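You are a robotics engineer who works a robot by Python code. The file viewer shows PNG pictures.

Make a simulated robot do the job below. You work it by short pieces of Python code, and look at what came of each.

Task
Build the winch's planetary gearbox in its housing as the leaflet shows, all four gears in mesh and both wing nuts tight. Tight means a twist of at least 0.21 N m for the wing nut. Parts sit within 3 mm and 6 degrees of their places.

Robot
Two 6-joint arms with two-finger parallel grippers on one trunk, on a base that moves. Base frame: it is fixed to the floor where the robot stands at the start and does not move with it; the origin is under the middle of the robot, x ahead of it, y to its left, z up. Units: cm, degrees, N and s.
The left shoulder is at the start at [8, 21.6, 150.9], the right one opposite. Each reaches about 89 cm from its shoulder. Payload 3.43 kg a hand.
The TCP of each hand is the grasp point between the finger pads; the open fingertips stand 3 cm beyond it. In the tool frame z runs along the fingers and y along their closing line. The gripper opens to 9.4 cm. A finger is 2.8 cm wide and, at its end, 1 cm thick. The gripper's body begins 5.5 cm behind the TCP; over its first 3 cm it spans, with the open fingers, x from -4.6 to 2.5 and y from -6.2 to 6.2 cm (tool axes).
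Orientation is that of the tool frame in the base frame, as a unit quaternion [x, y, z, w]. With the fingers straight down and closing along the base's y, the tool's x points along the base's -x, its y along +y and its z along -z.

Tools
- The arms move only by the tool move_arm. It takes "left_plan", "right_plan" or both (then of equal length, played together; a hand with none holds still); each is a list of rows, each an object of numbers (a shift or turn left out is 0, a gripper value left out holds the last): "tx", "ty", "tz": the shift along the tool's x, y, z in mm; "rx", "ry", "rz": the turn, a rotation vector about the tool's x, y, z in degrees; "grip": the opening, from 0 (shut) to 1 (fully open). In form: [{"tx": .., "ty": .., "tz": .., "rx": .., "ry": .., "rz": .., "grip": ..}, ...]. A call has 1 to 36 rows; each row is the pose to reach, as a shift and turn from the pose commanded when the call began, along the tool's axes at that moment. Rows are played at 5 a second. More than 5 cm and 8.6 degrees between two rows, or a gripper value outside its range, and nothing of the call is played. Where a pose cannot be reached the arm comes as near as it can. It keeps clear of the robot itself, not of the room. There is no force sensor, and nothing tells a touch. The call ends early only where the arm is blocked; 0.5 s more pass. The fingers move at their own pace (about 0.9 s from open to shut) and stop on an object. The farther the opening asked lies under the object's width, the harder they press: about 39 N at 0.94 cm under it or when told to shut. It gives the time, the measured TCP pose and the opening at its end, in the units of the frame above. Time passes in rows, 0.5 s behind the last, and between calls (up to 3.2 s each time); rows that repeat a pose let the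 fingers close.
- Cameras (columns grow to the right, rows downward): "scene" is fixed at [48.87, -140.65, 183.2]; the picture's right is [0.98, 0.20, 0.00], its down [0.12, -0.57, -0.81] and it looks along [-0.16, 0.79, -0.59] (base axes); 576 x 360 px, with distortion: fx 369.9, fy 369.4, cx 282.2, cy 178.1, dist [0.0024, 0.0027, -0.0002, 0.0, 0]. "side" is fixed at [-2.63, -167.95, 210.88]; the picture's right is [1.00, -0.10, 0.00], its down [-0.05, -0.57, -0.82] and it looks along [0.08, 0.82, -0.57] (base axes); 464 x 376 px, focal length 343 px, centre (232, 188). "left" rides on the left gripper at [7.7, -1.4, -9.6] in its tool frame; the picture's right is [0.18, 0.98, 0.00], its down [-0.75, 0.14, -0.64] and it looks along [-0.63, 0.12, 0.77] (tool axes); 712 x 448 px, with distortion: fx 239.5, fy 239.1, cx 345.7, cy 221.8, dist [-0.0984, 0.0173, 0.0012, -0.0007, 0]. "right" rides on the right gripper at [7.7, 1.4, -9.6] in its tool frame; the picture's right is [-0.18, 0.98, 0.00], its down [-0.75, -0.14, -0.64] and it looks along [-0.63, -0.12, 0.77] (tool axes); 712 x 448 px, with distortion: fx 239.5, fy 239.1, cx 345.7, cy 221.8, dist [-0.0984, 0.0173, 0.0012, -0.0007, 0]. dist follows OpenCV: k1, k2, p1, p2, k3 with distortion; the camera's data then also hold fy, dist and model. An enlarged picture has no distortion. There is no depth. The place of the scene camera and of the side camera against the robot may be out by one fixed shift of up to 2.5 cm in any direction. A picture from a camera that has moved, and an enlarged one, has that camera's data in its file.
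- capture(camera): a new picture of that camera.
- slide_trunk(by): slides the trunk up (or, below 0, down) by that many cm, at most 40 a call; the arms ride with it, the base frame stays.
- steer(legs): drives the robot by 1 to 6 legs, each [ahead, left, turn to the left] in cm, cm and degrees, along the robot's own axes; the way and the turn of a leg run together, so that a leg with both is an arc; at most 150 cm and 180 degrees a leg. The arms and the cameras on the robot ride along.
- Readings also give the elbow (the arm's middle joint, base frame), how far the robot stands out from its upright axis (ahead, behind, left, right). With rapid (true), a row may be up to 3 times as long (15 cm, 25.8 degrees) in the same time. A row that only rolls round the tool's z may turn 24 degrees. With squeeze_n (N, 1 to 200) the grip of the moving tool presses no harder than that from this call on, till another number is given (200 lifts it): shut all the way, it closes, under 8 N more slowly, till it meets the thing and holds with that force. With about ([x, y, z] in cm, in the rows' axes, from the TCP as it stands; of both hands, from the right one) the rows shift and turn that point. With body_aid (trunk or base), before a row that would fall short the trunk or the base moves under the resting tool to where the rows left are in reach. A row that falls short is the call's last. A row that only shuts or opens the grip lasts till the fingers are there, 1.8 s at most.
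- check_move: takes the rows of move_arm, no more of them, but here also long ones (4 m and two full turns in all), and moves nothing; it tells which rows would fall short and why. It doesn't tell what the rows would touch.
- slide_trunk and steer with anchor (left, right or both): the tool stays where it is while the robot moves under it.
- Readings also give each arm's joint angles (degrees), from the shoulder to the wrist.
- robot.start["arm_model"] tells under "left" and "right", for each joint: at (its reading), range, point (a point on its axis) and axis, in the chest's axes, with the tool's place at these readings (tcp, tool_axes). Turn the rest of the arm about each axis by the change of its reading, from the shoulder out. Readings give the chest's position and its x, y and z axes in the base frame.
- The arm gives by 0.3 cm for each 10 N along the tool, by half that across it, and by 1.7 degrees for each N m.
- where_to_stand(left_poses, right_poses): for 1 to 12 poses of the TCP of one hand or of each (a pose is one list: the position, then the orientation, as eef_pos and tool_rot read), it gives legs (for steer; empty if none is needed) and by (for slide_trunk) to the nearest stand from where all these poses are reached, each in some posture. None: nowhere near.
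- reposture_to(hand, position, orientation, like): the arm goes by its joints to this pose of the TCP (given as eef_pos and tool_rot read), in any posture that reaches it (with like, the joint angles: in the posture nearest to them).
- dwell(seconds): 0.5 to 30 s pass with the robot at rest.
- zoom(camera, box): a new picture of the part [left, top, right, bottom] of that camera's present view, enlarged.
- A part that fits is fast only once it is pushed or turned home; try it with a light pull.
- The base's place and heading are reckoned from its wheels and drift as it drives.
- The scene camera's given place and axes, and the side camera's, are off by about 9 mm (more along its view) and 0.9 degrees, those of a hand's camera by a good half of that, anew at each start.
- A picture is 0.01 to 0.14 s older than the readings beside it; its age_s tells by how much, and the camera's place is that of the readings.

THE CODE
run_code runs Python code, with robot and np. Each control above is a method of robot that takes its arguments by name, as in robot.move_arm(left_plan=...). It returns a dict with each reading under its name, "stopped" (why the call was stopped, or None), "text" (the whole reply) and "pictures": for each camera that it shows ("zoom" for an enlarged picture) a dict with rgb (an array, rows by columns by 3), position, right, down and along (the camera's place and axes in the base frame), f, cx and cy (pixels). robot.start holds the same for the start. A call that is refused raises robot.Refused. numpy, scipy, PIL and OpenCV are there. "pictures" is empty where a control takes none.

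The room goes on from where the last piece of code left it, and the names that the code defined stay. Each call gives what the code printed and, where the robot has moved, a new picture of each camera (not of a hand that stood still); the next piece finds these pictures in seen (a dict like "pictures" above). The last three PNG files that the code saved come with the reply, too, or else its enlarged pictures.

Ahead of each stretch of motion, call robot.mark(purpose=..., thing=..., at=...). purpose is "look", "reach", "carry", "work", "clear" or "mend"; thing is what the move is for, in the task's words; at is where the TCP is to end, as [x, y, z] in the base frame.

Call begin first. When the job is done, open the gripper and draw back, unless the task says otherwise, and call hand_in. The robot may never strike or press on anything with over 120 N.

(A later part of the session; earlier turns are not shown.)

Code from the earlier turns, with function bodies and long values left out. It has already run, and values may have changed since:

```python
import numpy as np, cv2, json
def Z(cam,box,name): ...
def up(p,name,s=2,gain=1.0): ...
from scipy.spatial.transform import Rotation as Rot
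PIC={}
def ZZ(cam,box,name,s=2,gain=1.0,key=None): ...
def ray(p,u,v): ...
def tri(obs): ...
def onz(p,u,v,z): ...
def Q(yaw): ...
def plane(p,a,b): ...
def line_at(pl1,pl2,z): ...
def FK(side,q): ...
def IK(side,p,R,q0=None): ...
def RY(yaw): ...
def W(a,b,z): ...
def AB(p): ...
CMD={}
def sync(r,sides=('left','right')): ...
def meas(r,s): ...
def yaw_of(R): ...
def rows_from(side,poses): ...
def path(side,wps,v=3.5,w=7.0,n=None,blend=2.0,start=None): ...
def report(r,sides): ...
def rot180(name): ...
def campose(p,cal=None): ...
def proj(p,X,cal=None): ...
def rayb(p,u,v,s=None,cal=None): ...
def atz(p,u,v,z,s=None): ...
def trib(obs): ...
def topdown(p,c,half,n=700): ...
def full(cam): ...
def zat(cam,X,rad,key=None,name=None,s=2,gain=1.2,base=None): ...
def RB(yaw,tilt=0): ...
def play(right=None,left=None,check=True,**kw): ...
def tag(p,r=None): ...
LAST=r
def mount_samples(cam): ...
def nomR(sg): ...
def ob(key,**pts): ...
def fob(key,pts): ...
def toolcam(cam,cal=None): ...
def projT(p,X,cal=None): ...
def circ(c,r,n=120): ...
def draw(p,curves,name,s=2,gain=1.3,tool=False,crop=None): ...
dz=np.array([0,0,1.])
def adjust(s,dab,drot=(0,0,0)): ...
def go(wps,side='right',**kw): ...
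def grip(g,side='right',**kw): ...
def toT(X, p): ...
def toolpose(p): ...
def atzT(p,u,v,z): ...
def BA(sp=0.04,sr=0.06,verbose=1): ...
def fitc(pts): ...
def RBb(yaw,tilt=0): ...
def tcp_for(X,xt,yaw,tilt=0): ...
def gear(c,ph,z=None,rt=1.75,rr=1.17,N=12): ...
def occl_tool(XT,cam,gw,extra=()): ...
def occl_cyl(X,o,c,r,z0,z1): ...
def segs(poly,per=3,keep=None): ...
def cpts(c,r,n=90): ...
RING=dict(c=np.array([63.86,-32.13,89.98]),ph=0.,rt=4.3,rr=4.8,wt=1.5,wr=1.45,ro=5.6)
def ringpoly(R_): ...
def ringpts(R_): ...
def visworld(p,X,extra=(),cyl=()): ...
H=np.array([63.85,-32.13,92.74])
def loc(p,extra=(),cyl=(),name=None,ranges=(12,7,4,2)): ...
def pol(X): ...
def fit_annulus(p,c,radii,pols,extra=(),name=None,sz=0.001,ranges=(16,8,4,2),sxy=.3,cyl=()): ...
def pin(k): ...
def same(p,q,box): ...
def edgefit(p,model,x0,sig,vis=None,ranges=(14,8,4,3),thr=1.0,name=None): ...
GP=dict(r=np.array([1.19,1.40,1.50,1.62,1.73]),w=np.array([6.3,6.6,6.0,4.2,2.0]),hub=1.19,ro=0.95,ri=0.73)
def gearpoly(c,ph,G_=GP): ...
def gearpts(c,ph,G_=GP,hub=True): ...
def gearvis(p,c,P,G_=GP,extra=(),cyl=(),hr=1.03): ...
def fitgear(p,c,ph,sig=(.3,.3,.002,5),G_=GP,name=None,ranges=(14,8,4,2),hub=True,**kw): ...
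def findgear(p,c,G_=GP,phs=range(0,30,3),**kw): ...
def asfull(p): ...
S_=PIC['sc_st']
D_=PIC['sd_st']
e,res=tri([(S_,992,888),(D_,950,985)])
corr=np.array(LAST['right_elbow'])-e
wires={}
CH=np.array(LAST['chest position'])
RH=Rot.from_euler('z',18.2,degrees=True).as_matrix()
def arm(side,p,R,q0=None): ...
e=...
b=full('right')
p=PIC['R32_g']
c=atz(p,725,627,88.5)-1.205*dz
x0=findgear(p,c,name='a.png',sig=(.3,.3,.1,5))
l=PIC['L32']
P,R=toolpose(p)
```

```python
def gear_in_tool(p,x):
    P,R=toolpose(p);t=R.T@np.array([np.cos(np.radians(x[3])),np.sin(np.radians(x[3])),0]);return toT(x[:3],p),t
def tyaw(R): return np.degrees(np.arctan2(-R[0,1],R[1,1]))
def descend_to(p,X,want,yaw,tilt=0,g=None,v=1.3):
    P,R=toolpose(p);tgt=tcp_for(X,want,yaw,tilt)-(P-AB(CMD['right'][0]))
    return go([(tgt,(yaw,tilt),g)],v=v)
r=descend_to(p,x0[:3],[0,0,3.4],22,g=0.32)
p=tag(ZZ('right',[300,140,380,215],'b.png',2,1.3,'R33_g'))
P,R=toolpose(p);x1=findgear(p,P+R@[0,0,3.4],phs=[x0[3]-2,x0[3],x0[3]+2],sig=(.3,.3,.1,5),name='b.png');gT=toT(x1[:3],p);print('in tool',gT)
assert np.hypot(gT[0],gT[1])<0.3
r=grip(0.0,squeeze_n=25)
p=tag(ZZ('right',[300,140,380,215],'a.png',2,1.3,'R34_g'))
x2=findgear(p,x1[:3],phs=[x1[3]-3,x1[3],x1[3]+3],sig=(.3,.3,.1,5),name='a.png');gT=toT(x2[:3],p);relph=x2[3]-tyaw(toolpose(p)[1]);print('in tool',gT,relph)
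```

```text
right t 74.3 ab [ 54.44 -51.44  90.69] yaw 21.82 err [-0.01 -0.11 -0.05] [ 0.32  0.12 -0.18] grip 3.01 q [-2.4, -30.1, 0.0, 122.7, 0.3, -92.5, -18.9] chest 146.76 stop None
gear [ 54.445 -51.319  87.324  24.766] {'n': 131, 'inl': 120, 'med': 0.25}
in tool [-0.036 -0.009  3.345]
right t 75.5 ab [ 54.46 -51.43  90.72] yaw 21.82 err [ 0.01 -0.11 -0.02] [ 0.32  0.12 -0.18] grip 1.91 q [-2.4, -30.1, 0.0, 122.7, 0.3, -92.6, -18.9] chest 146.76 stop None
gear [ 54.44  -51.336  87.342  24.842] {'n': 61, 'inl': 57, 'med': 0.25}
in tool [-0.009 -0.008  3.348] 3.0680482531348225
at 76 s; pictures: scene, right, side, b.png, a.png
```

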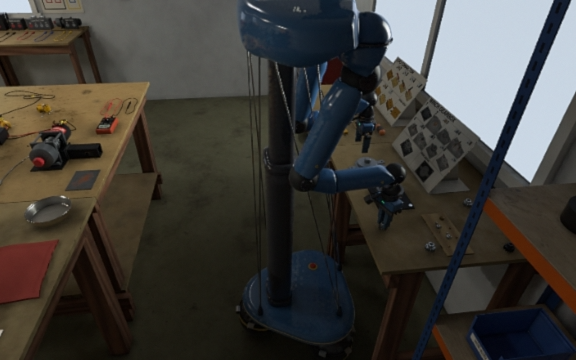

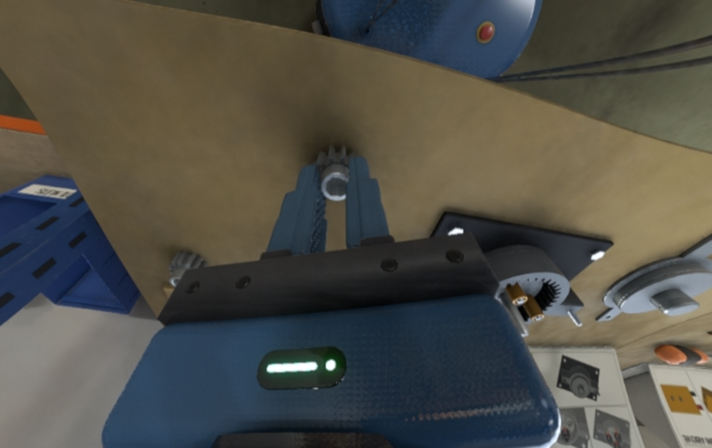

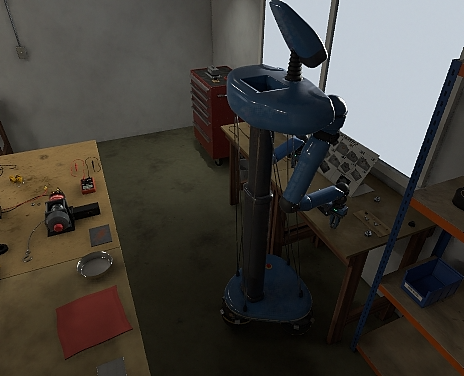

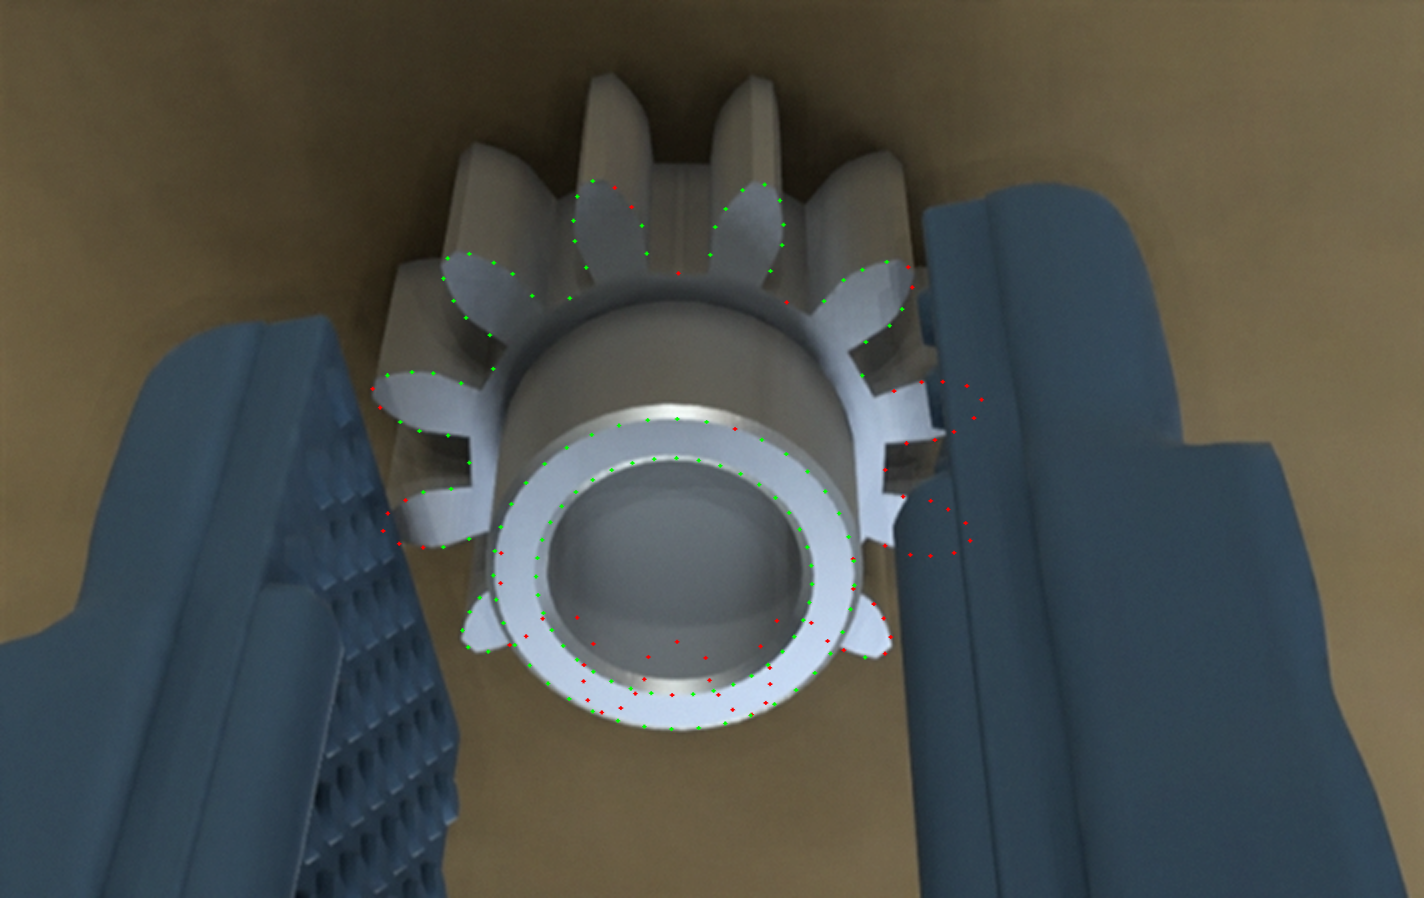

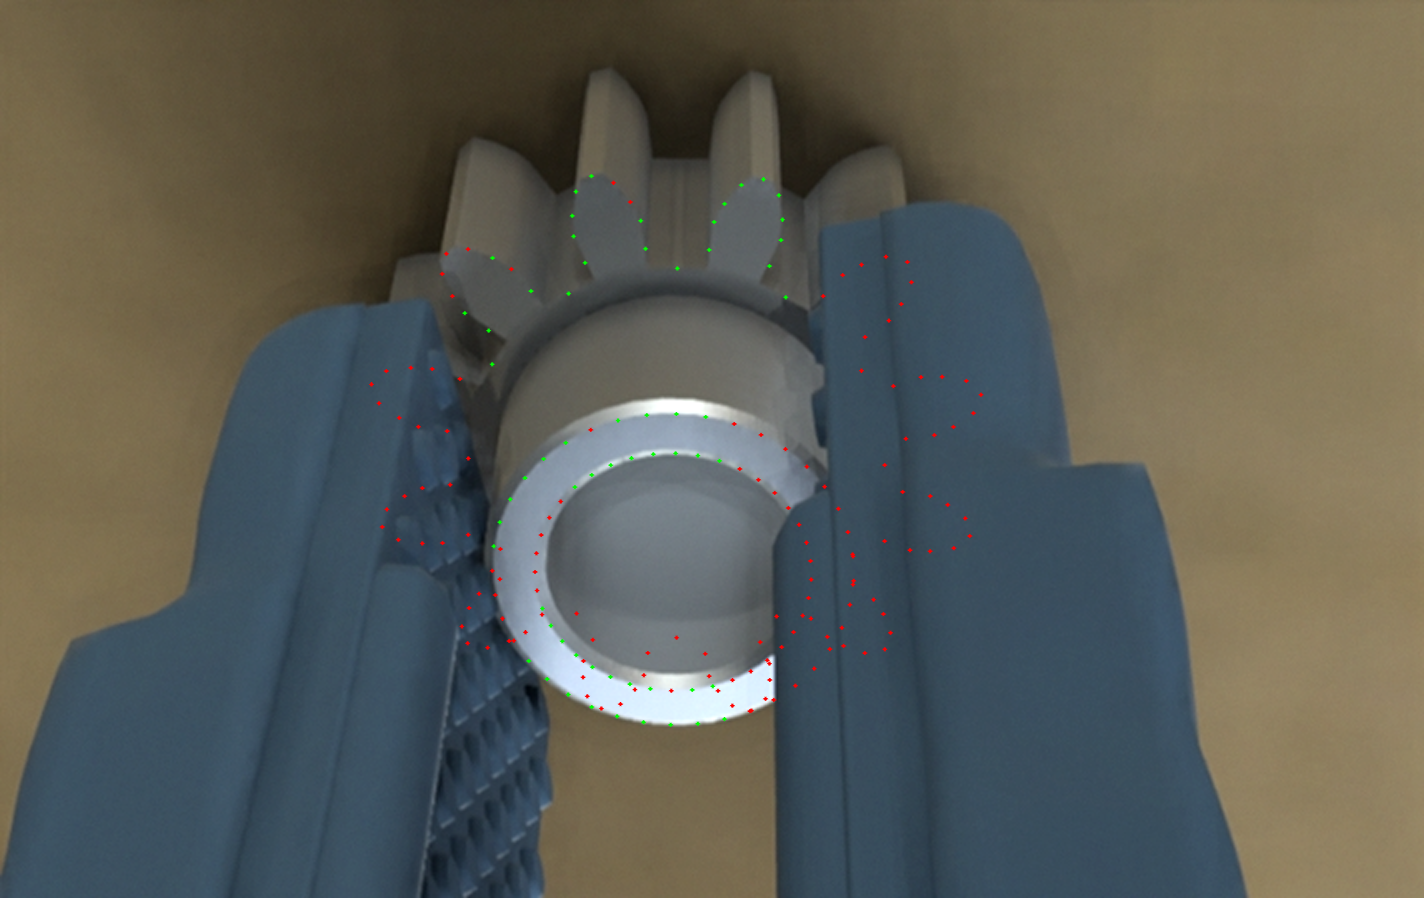

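```python
tp=gearpoly(x2[:3],x2[3])
for h in (1.2,1.3,1.4):
    print(h,(((proj(p,tp-h*dz)+.5)*2-.5)[:,1]).min())
GH=1.3;CANG=89.35
def meshph(cang): return (RING['ph']-2*(cang-90-RING['ph']))%30
yawp=meshph(CANG)-relph+30;print(yawp)
hv=tcp_for([*pin(1)[:2],91.3],gT+GH*dz,yawp)
robot.mark(purpose='carry',thing='planet gear 1',at=list(W(*(hv-2.87*dz))))
g=AB(CMD['right'][0])
r=go([((g[0],g[1],94.5),22,0),((58,-42,97.2),25,0),((hv[0],hv[1],97.0),yawp,0),(hv,yawp,0)],blend=1.0)
def over(tagn,k,box=[300,140,380,215],names=('a.png','c.png'),cyl=()):
    global gT,relph
    p=tag(ZZ('right',box,'tmp.png',2,1.3,'R%s_g'%tagn))
    q=tag(zat('right',RING['c'],6,'R%s_h'%tagn));loc(q,extra=[((gT[0]-1.8,-1.8,gT[2]-1.3),(gT[0]+1.8,1.8,gT[2]+1.4))],cyl=cyl)
    l=tag(zat('left',H+dz*-1.5,5.5,'L%s'%tagn));loc(l,ranges=(16,12,7,4,2))
    P,R=toolpose(p);x,info=fitgear(p,P+R@gT,tyaw(R)+relph,sig=(.05,.05,.02,1),ranges=(5,3,2));print('gear',x,info,'in tool',toT(x[:3],p),(x[3]-tyaw(R)),'true-cmd',P-AB(CMD['right'][0]))
    x[3]%=30;tgt=pin(k) if k is not None else H
    cv=[gearpoly(x[:3],x[3]),gearpoly(x[:3]-GH*dz,x[3]),circ([*tgt[:2],90.81],.6),circ([*tgt[:2],88.43],.635),circ(x[:3]+1.205*dz,.955)]
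    draw(p,cv,names[0]);draw(l,cv,names[1]);print('offset to pin',tgt[:2]-x[:2],'bottom z',x[2]-GH);return x
x=over(35,1)
```

```text
1.2 81.7698804489271
1.3 74.66603140381642
1.4 67.63135291284607
28.05195174686519
right t 78.0 ab [ 61.18 -33.67  95.83] yaw 27.95 err [-0.05 -0.08 -0.12] [ 0.41 -0.08 -0.11] grip 1.91 q [-37.6, -7.8, 0.0, 115.6, 0.2, -107.5, 10.1] chest 146.68 stop None
loc right [ 0.07   0.109  0.086  0.014 -0.009  0.018] {'n': 164, 'inl': 161, 'med': 0.25}
loc left [-0.044 -0.062  0.241 -0.04  -0.06  -0.013] {'n': 304, 'inl': 284, 'med': 0.28}
gear [ 61.22  -33.641  92.691  31.01 ] {'n': 69, 'inl': 58, 'med': 0.35} in tool [-0.01  -0.007  3.355] 3.0781773333409888 true-cmd [-0.026 -0.06   0.097]
offset to pin [0.015 0.04 ] bottom z 91.39062354074167
at 78 s; pictures: scene, right, side, tmp.png, a.png, c.png
```

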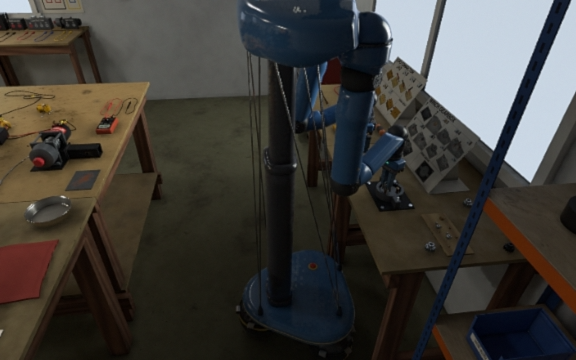

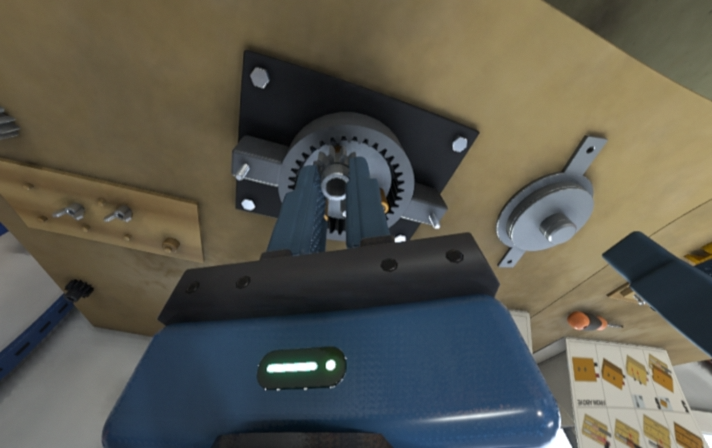

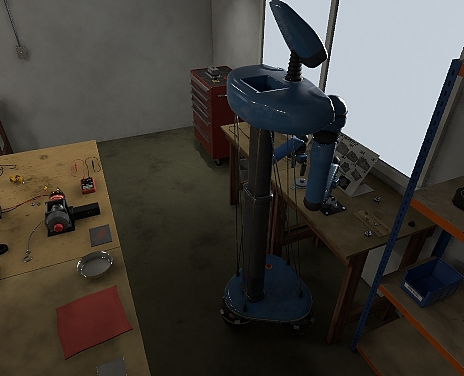

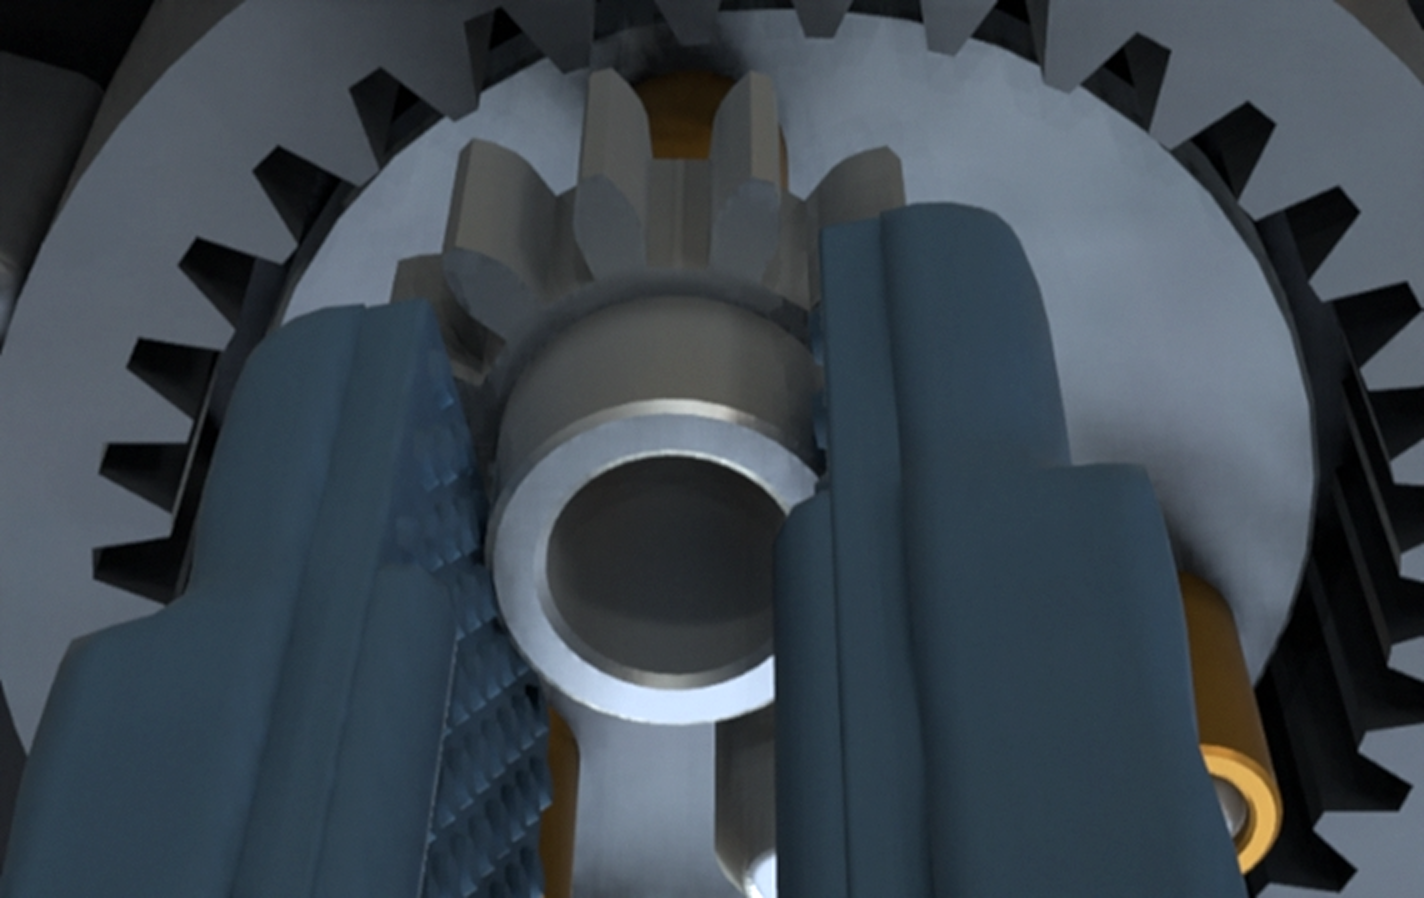

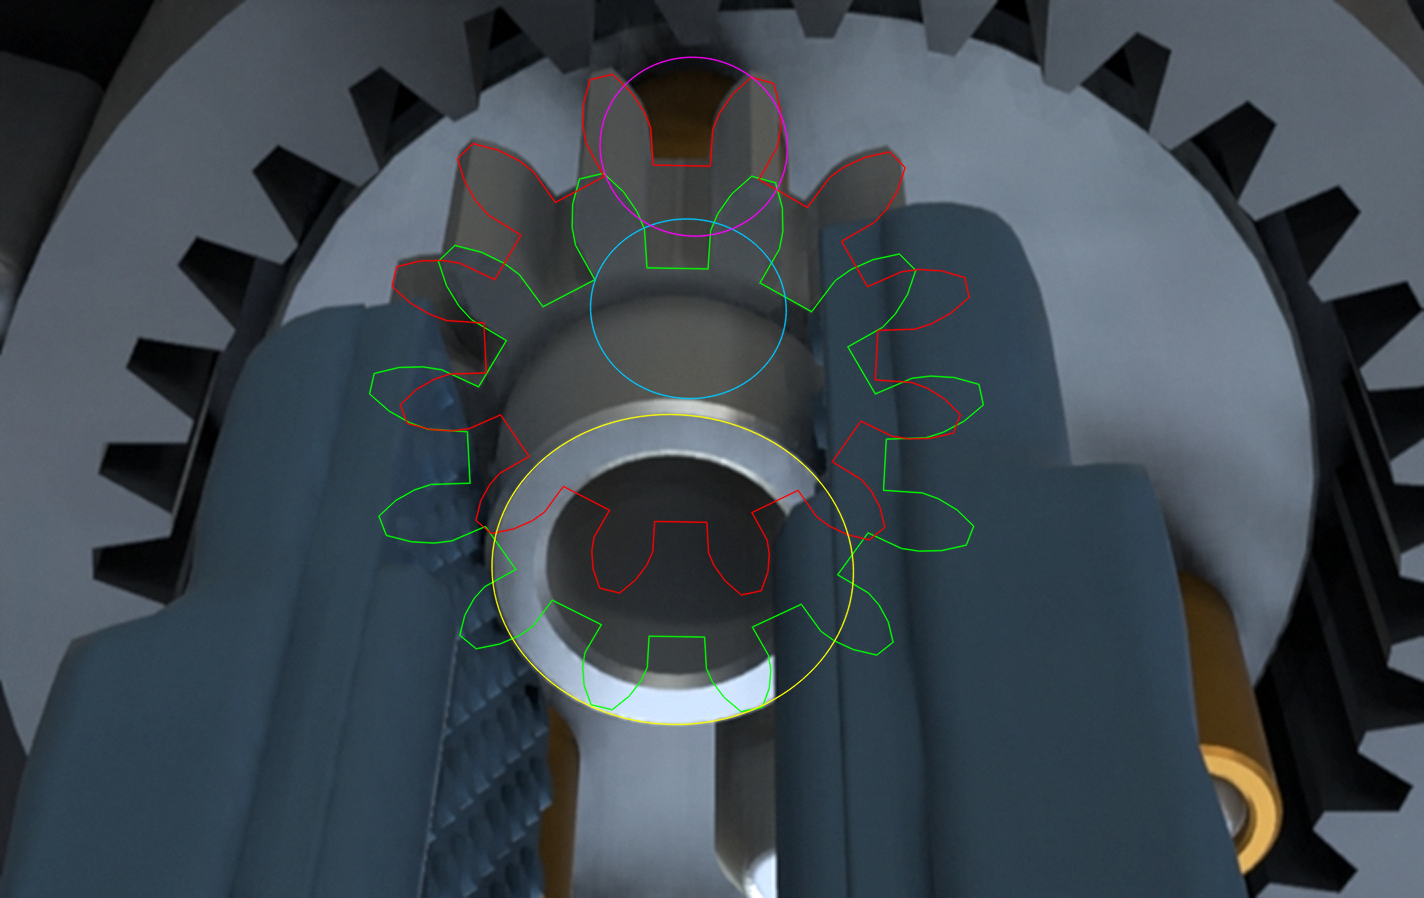

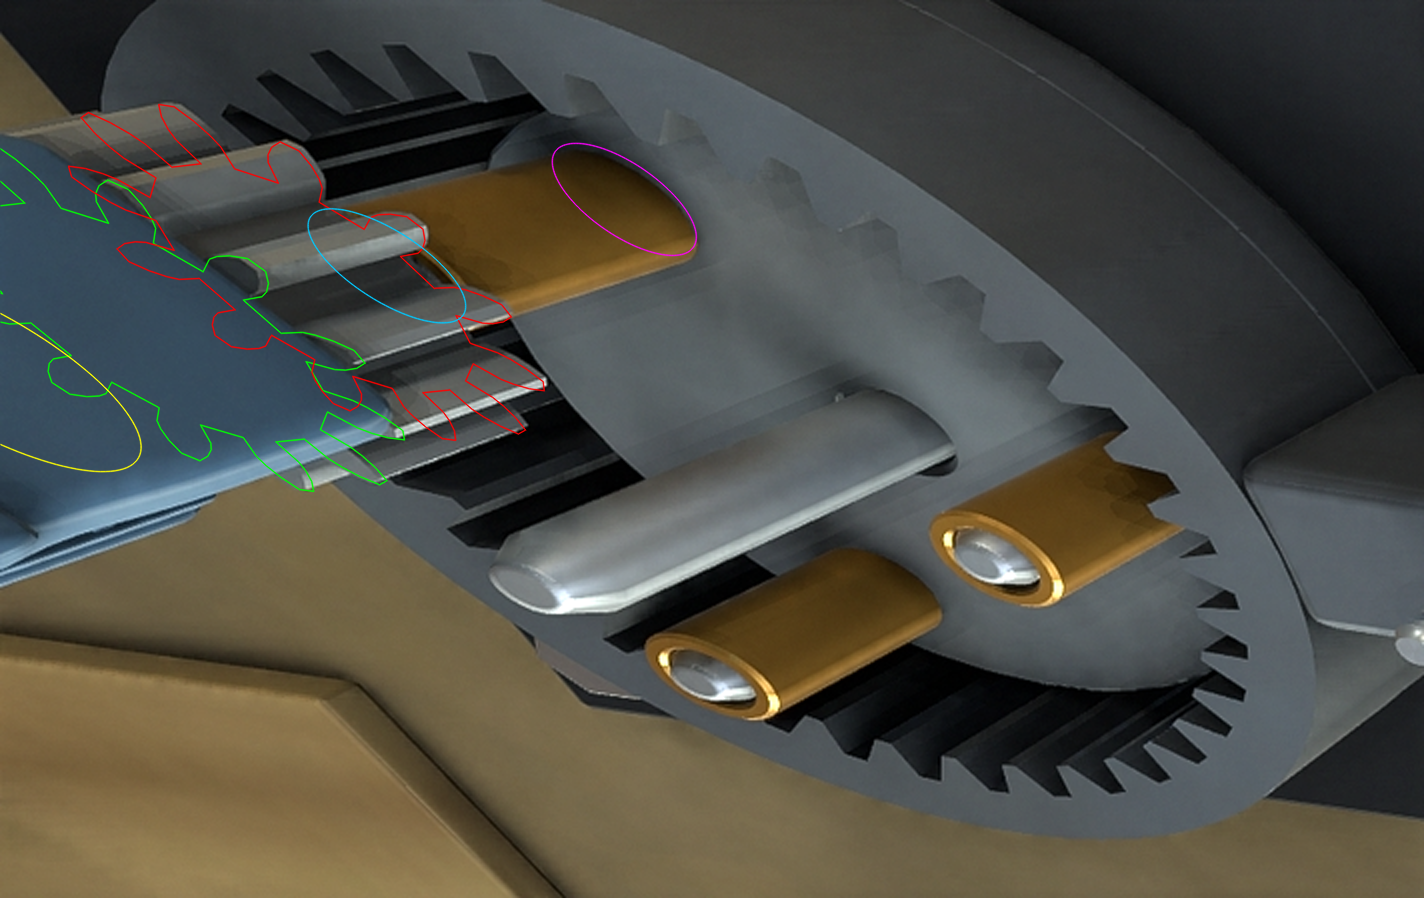

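```python
GH=1.38
def shift(d,dyaw=0,v=0.6,g=0,pre=0.25,**kw):
    p0,R0=CMD['right'];p0=AB(p0);d=np.array(d,float);Rz=Rot.from_euler('z',dyaw,degrees=True).as_matrix()
    wps=[(W(*(p0+d*[1,1,pre])),Rz@R0,g),(W(*(p0+d)),Rz@R0,g)]
    return play(right=path('right',wps,v=v,blend=0.2),**kw)
def over(tagn,k,box=[300,135,380,215],cyl=(),show=True):
    p=tag(dict(robot.zoom(camera='right',box=box)['pictures']['zoom'],cam='right',s=2));PIC['R%s_g'%tagn]=p
    q=tag(zat('right',RING['c'],6,'R%s_h'%tagn));loc(q,extra=[((gT[0]-1.8,-1.8,gT[2]-1.3),(gT[0]+1.8,1.8,gT[2]+1.4))],cyl=cyl)
    l=tag(zat('left',H+dz*-1.5,5.5,'L%s'%tagn));loc(l,ranges=(16,12,7,4,2))
    P,R=toolpose(p);t=R@tT;x,info=fitgear(p,P+R@gT,np.degrees(np.arctan2(t[1],t[0])),sig=(.05,.05,.02,1),ranges=(5,3,2),G_=GCUR);print('gear',x,info,'in tool',toT(x[:3],p),'true-cmd',P-AB(CMD['right'][0]))
    x[3]%=30;tgt=pin(k) if k is not None else H
    cv=[gearpoly(x[:3],x[3]),gearpoly(x[:3]-GH*dz,x[3]),circ([*tgt[:2],90.81],.6),circ(x[:3]+GCUR['hub']*dz,GCUR['ro'])]
    if show: draw(p,cv[:2]+[ringpoly(RING)],'a.png');draw(l,cv,'c.png')
    rr,an=pol(x);print('offset to pin',tgt[:2]-x[:2],'bottom z',round(x[2]-GH,2),'polar',rr,an,'phase',round(x[3],2),'mesh phase',round(meshph(an),2));return x
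GCUR=GP;tT=gear_in_tool(PIC['R35_g'],x)[1]
r=shift([0.04,0.06,90.12-(x[2]-GH)])
x=over(36,1)
```

```text
right t 79.0 ab [ 61.26 -33.63  94.82] yaw 27.95 err [-0.01 -0.09  0.06] [ 0.3  -0.12 -0.11] grip 1.91 q [-37.7, -8.0, 0.0, 113.8, 0.2, -105.4, 10.2] chest 146.75 stop None
loc right [ 0.113  0.015  0.019  0.013 -0.008  0.002] {'n': 147, 'inl': 146, 'med': 0.25}
loc left [-0.044 -0.056  0.238 -0.045 -0.058 -0.01 ] {'n': 284, 'inl': 264, 'med': 0.26}
gear [ 61.313 -33.521  91.546   1.021] {'n': 64, 'inl': 54, 'med': 0.28} in tool [-0.004 -0.004  3.353] true-cmd [0.036 0.002 0.141]
offset to pin [-0.078 -0.08 ] bottom z 90.17 polar 2.894 -151.27 phase 1.02 mesh phase 2.36
at 79 s; pictures: scene, right, side, a.png, c.png
```

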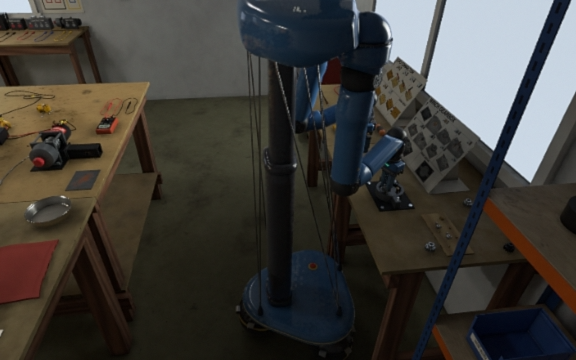

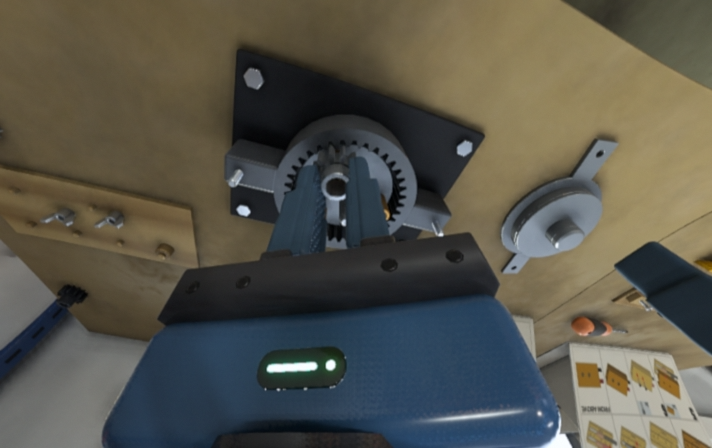

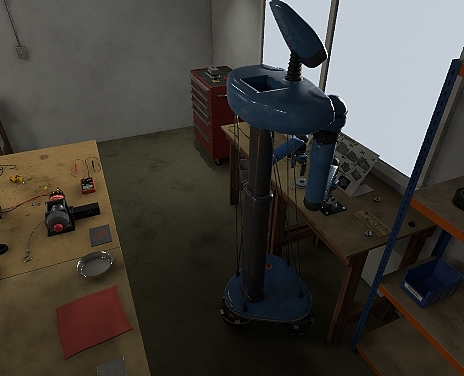

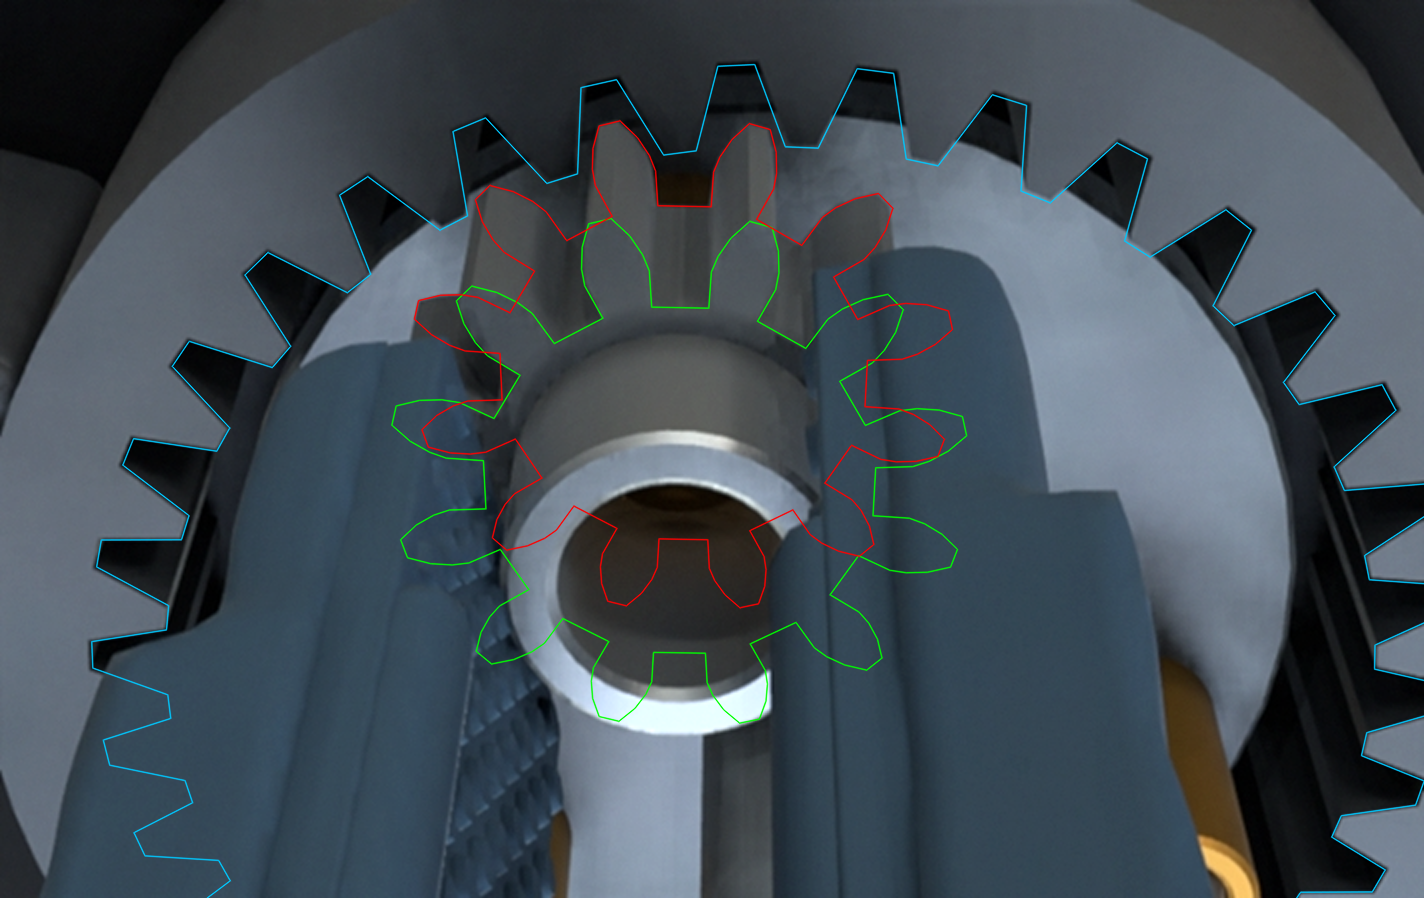

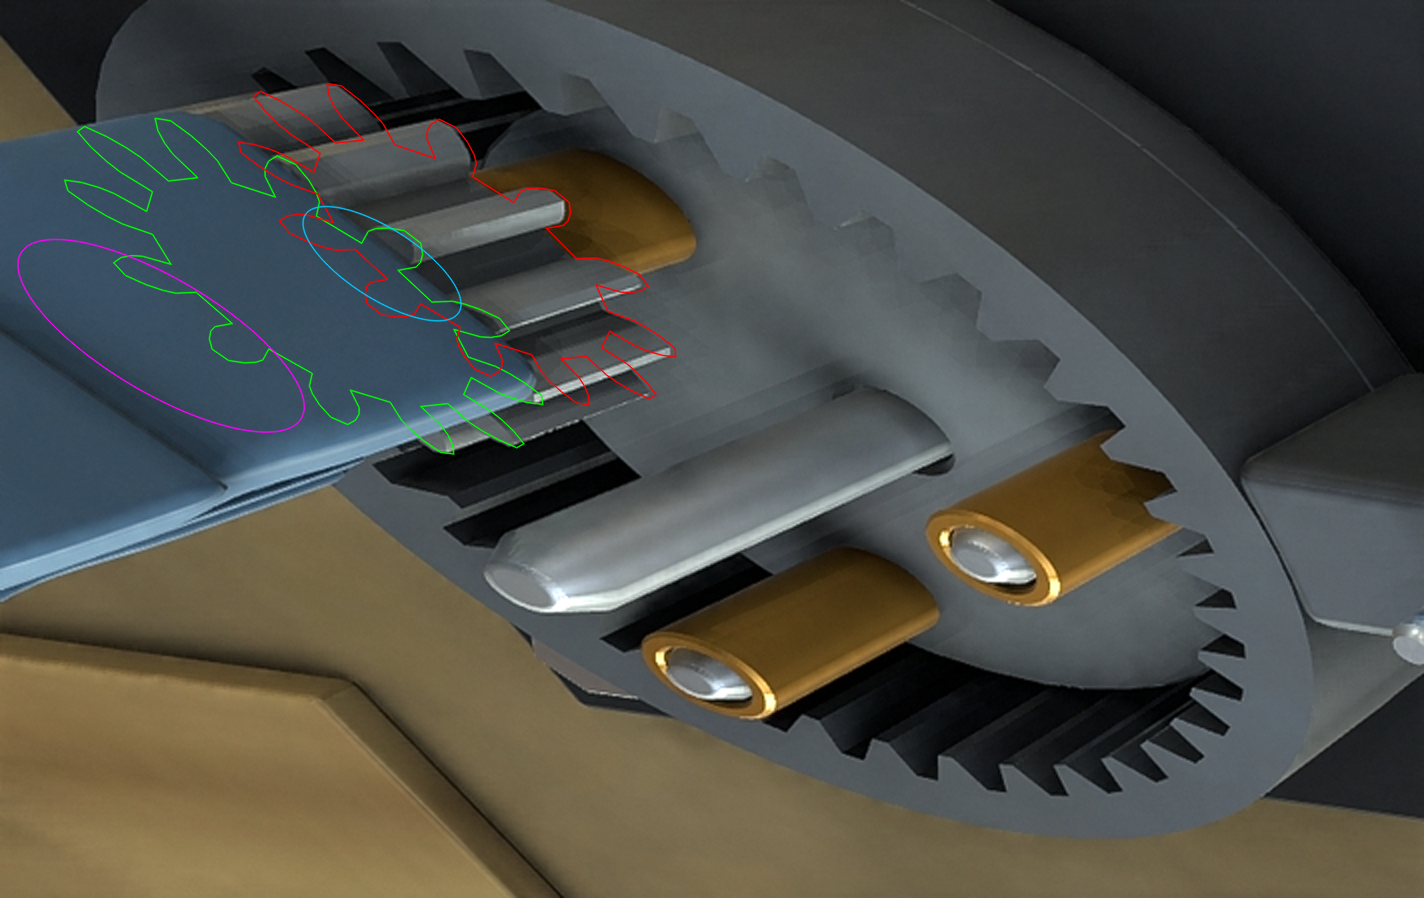

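```python
def dense(poly,k=4): return np.vstack([poly[:-1]*(1-f)+poly[1:]*f for f in np.arange(k)/k])
def sdist(pts,poly):
    c=(poly[:,:2]*100).astype(np.float32).reshape(-1,1,2);return np.array([cv2.pointPolygonTest(c,(float(q[0]*100),float(q[1]*100)),True) for q in pts])/100
def ringclear(c,ph):
    P=dense(gearpoly(c,ph));P=P[np.hypot(*(P-H)[:,:2].T)>4.15];return sdist(P,ringpoly(RING)).min()
print([(d,round(float(ringclear(x[:3],x[3]+d)),3)) for d in (-3,-2,-1,0,1,2,3,4,5)])
r=shift([-0.015,-0.025,88.50-(x[2]-GH)],dyaw=1.0,v=0.45,pre=0.08)
x=over(37,1)
```

```text
[(-3, -0.053), (-2, -0.028), (-1, -0.004), (0, 0.019), (1, 0.043), (2, 0.042), (3, 0.017), (4, -0.009), (5, -0.034)]
right t 80.7 ab [ 61.31 -33.45  93.13] yaw 28.97 err [0.06 0.11 0.04] [ 0.3  -0.12 -0.08] grip 1.91 q [-37.7, -8.4, 0.0, 111.1, 0.2, -102.3, 9.2] chest 146.75 stop None
loc right [-0.034  0.047  0.092  0.008 -0.002  0.004] {'n': 124, 'inl': 121, 'med': 0.26}
loc left [-0.054 -0.057  0.243 -0.053 -0.056 -0.008] {'n': 284, 'inl': 257, 'med': 0.28}
gear [ 61.292 -33.517  89.895   2.098] {'n': 72, 'inl': 67, 'med': 0.24} in tool [-0.005 -0.003  3.353] true-cmd [0.032 0.029 0.156]
offset to pin [-0.057 -0.083] bottom z 88.51 polar 2.91 -151.53 phase 2.1 mesh phase 2.88
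at 81 s; pictures: scene, right, side, a.png, c.png
```

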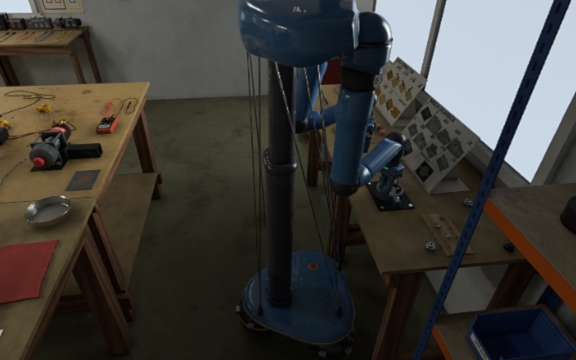

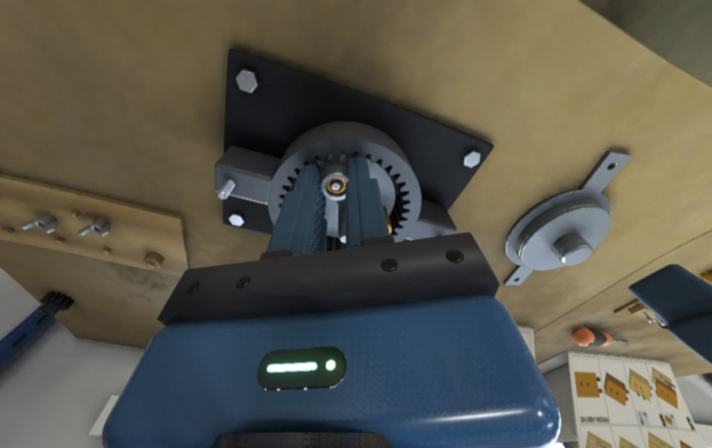

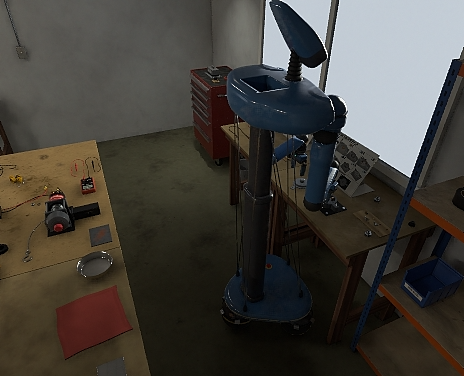

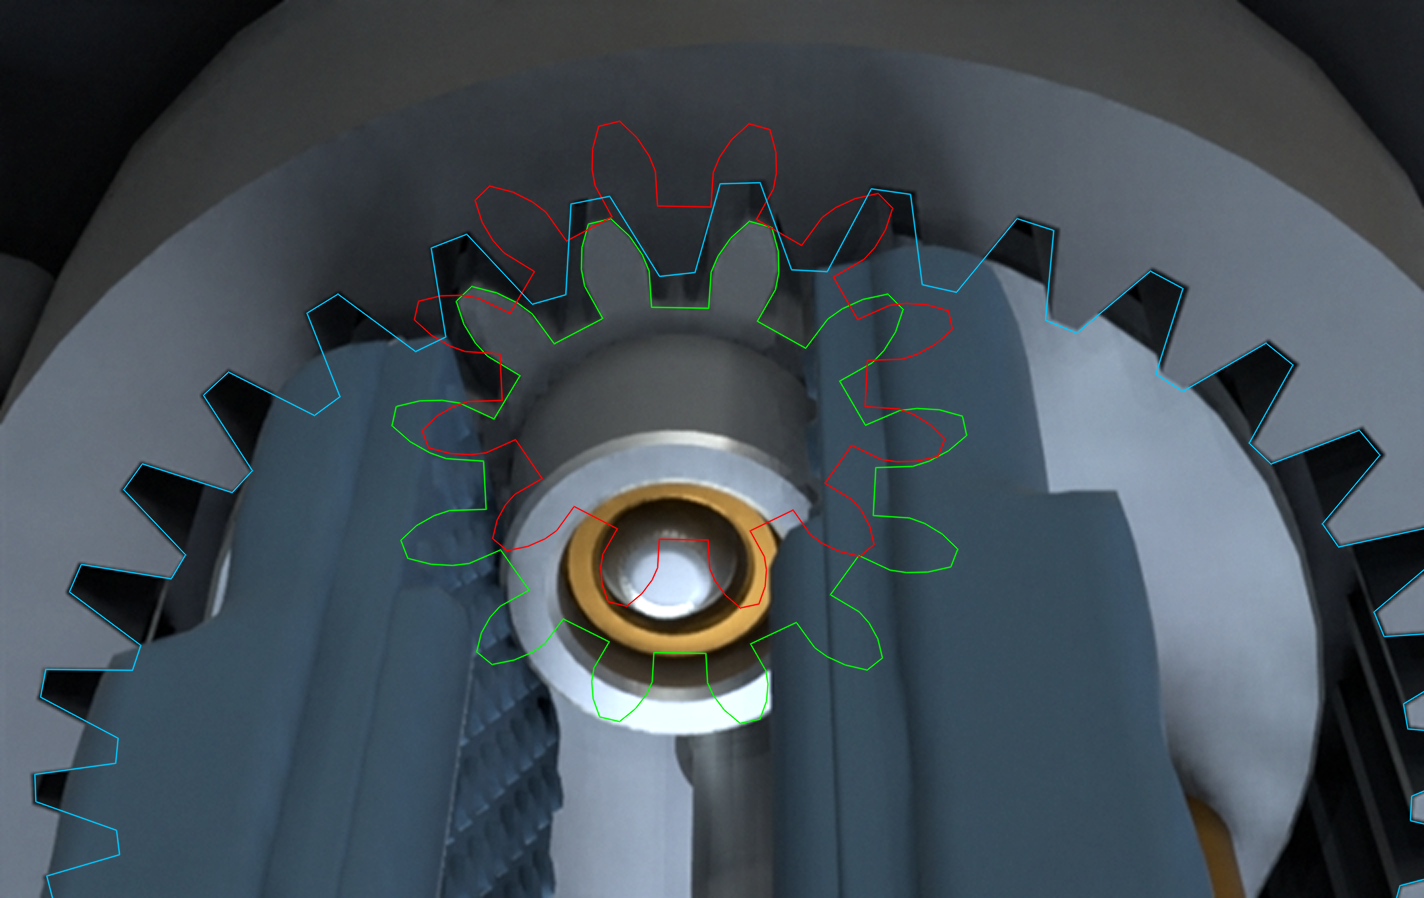

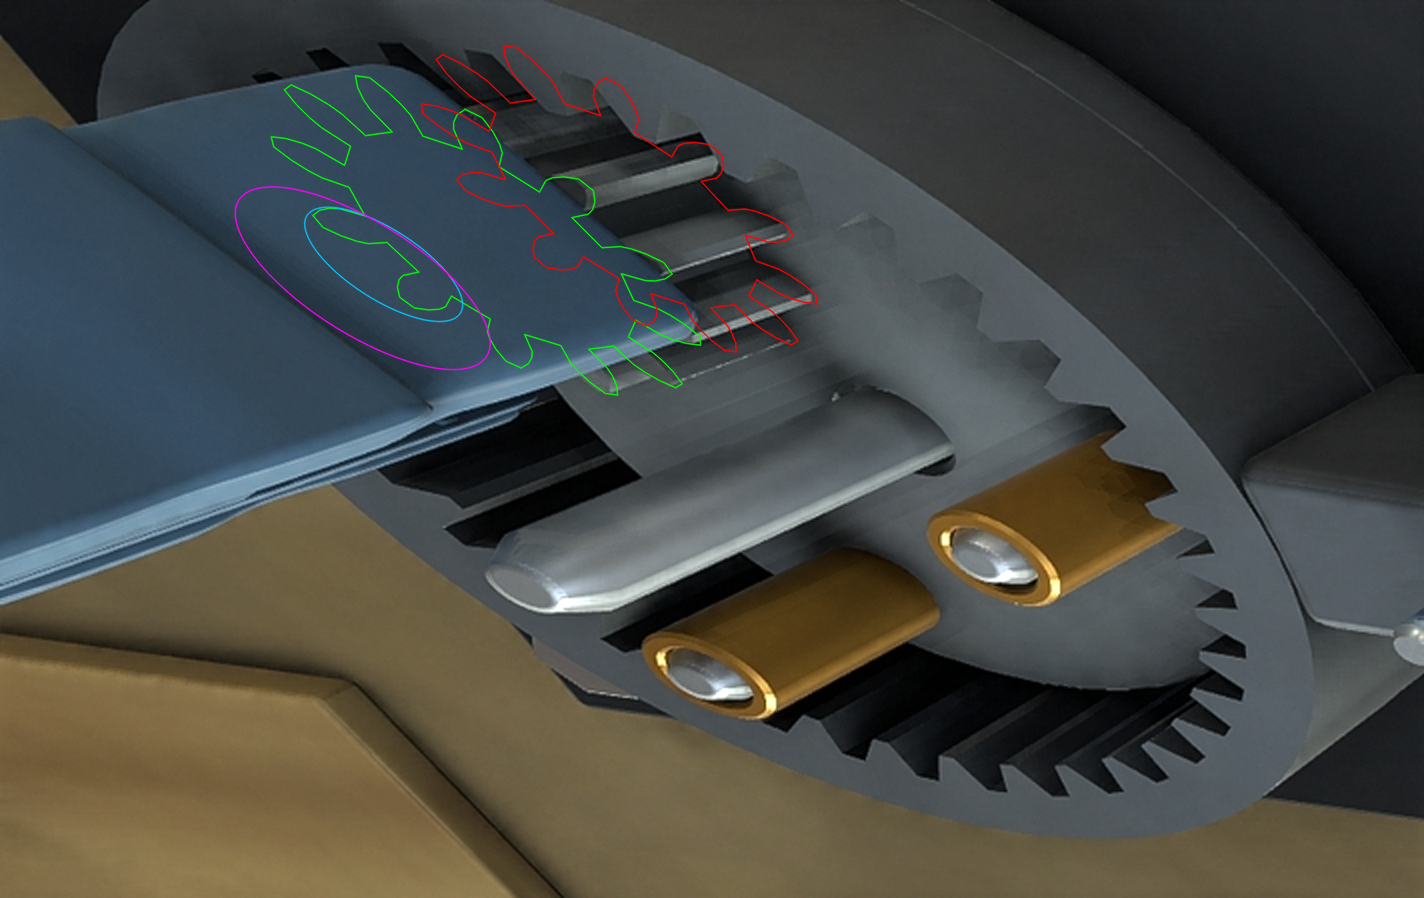

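```python
robot.mark(purpose='work',thing='planet gear 1',at=list(CMD['right'][0]))
a=np.radians(209.5)
r=shift([0.12*np.cos(a),0.12*np.sin(a),-0.04],dyaw=0.4,v=0.2,pre=0.5)
x=over(38,1,show=False)
robot.mark(purpose='clear',thing='planet gear 1',at=list(CMD['right'][0]))
r=grip(0.27)
x=over(39,1)
```

```text
right t 81.3 ab [ 61.15 -33.62  93.17] yaw 29.59 err [ 0.01 -0.    0.12] [ 0.56 -0.13  0.13] grip 1.91 q [-37.6, -8.6, 0.0, 111.2, 0.2, -102.2, 8.6] chest 146.76 stop None
loc right [ 0.055  0.059  0.047  0.005 -0.004 -0.006] {'n': 108, 'inl': 106, 'med': 0.25}
loc left [-0.044 -0.057  0.237 -0.053 -0.053 -0.005] {'n': 264, 'inl': 252, 'med': 0.26}
gear [ 61.228 -33.595  89.837   2.456] {'n': 70, 'inl': 65, 'med': 0.27} in tool [-0.006 -0.004  3.357] true-cmd [0.068 0.006 0.143]
offset to pin [ 0.007 -0.006] bottom z 88.46 polar 3.003 -150.81 phase 2.46 mesh phase 1.44
right t 82.4 ab [ 61.16 -33.63  93.12] yaw 29.48 err [ 0.02 -0.01  0.07] [0.36 0.03 0.03] grip 2.73 q [-37.6, -8.5, 0.0, 111.1, 0.2, -102.2, 8.6] chest 146.76 stop None
loc right [ 0.048  0.072  0.012  0.005 -0.003  0.003] {'n': 61, 'inl': 61, 'med': 0.24}
loc left [-0.046 -0.054  0.243 -0.051 -0.052 -0.001] {'n': 264, 'inl': 249, 'med': 0.26}
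gear [ 61.24  -33.583  89.765   2.483] {'n': 114, 'inl': 103, 'med': 0.25} in tool [-0.015 -0.004  3.339] true-cmd [0.074 0.015 0.053]
offset to pin [-0.005 -0.018] bottom z 88.39 polar 2.987 -150.9 phase 2.48 mesh phase 1.62
at 82 s; pictures: scene, right, side, a.png, c.png
```

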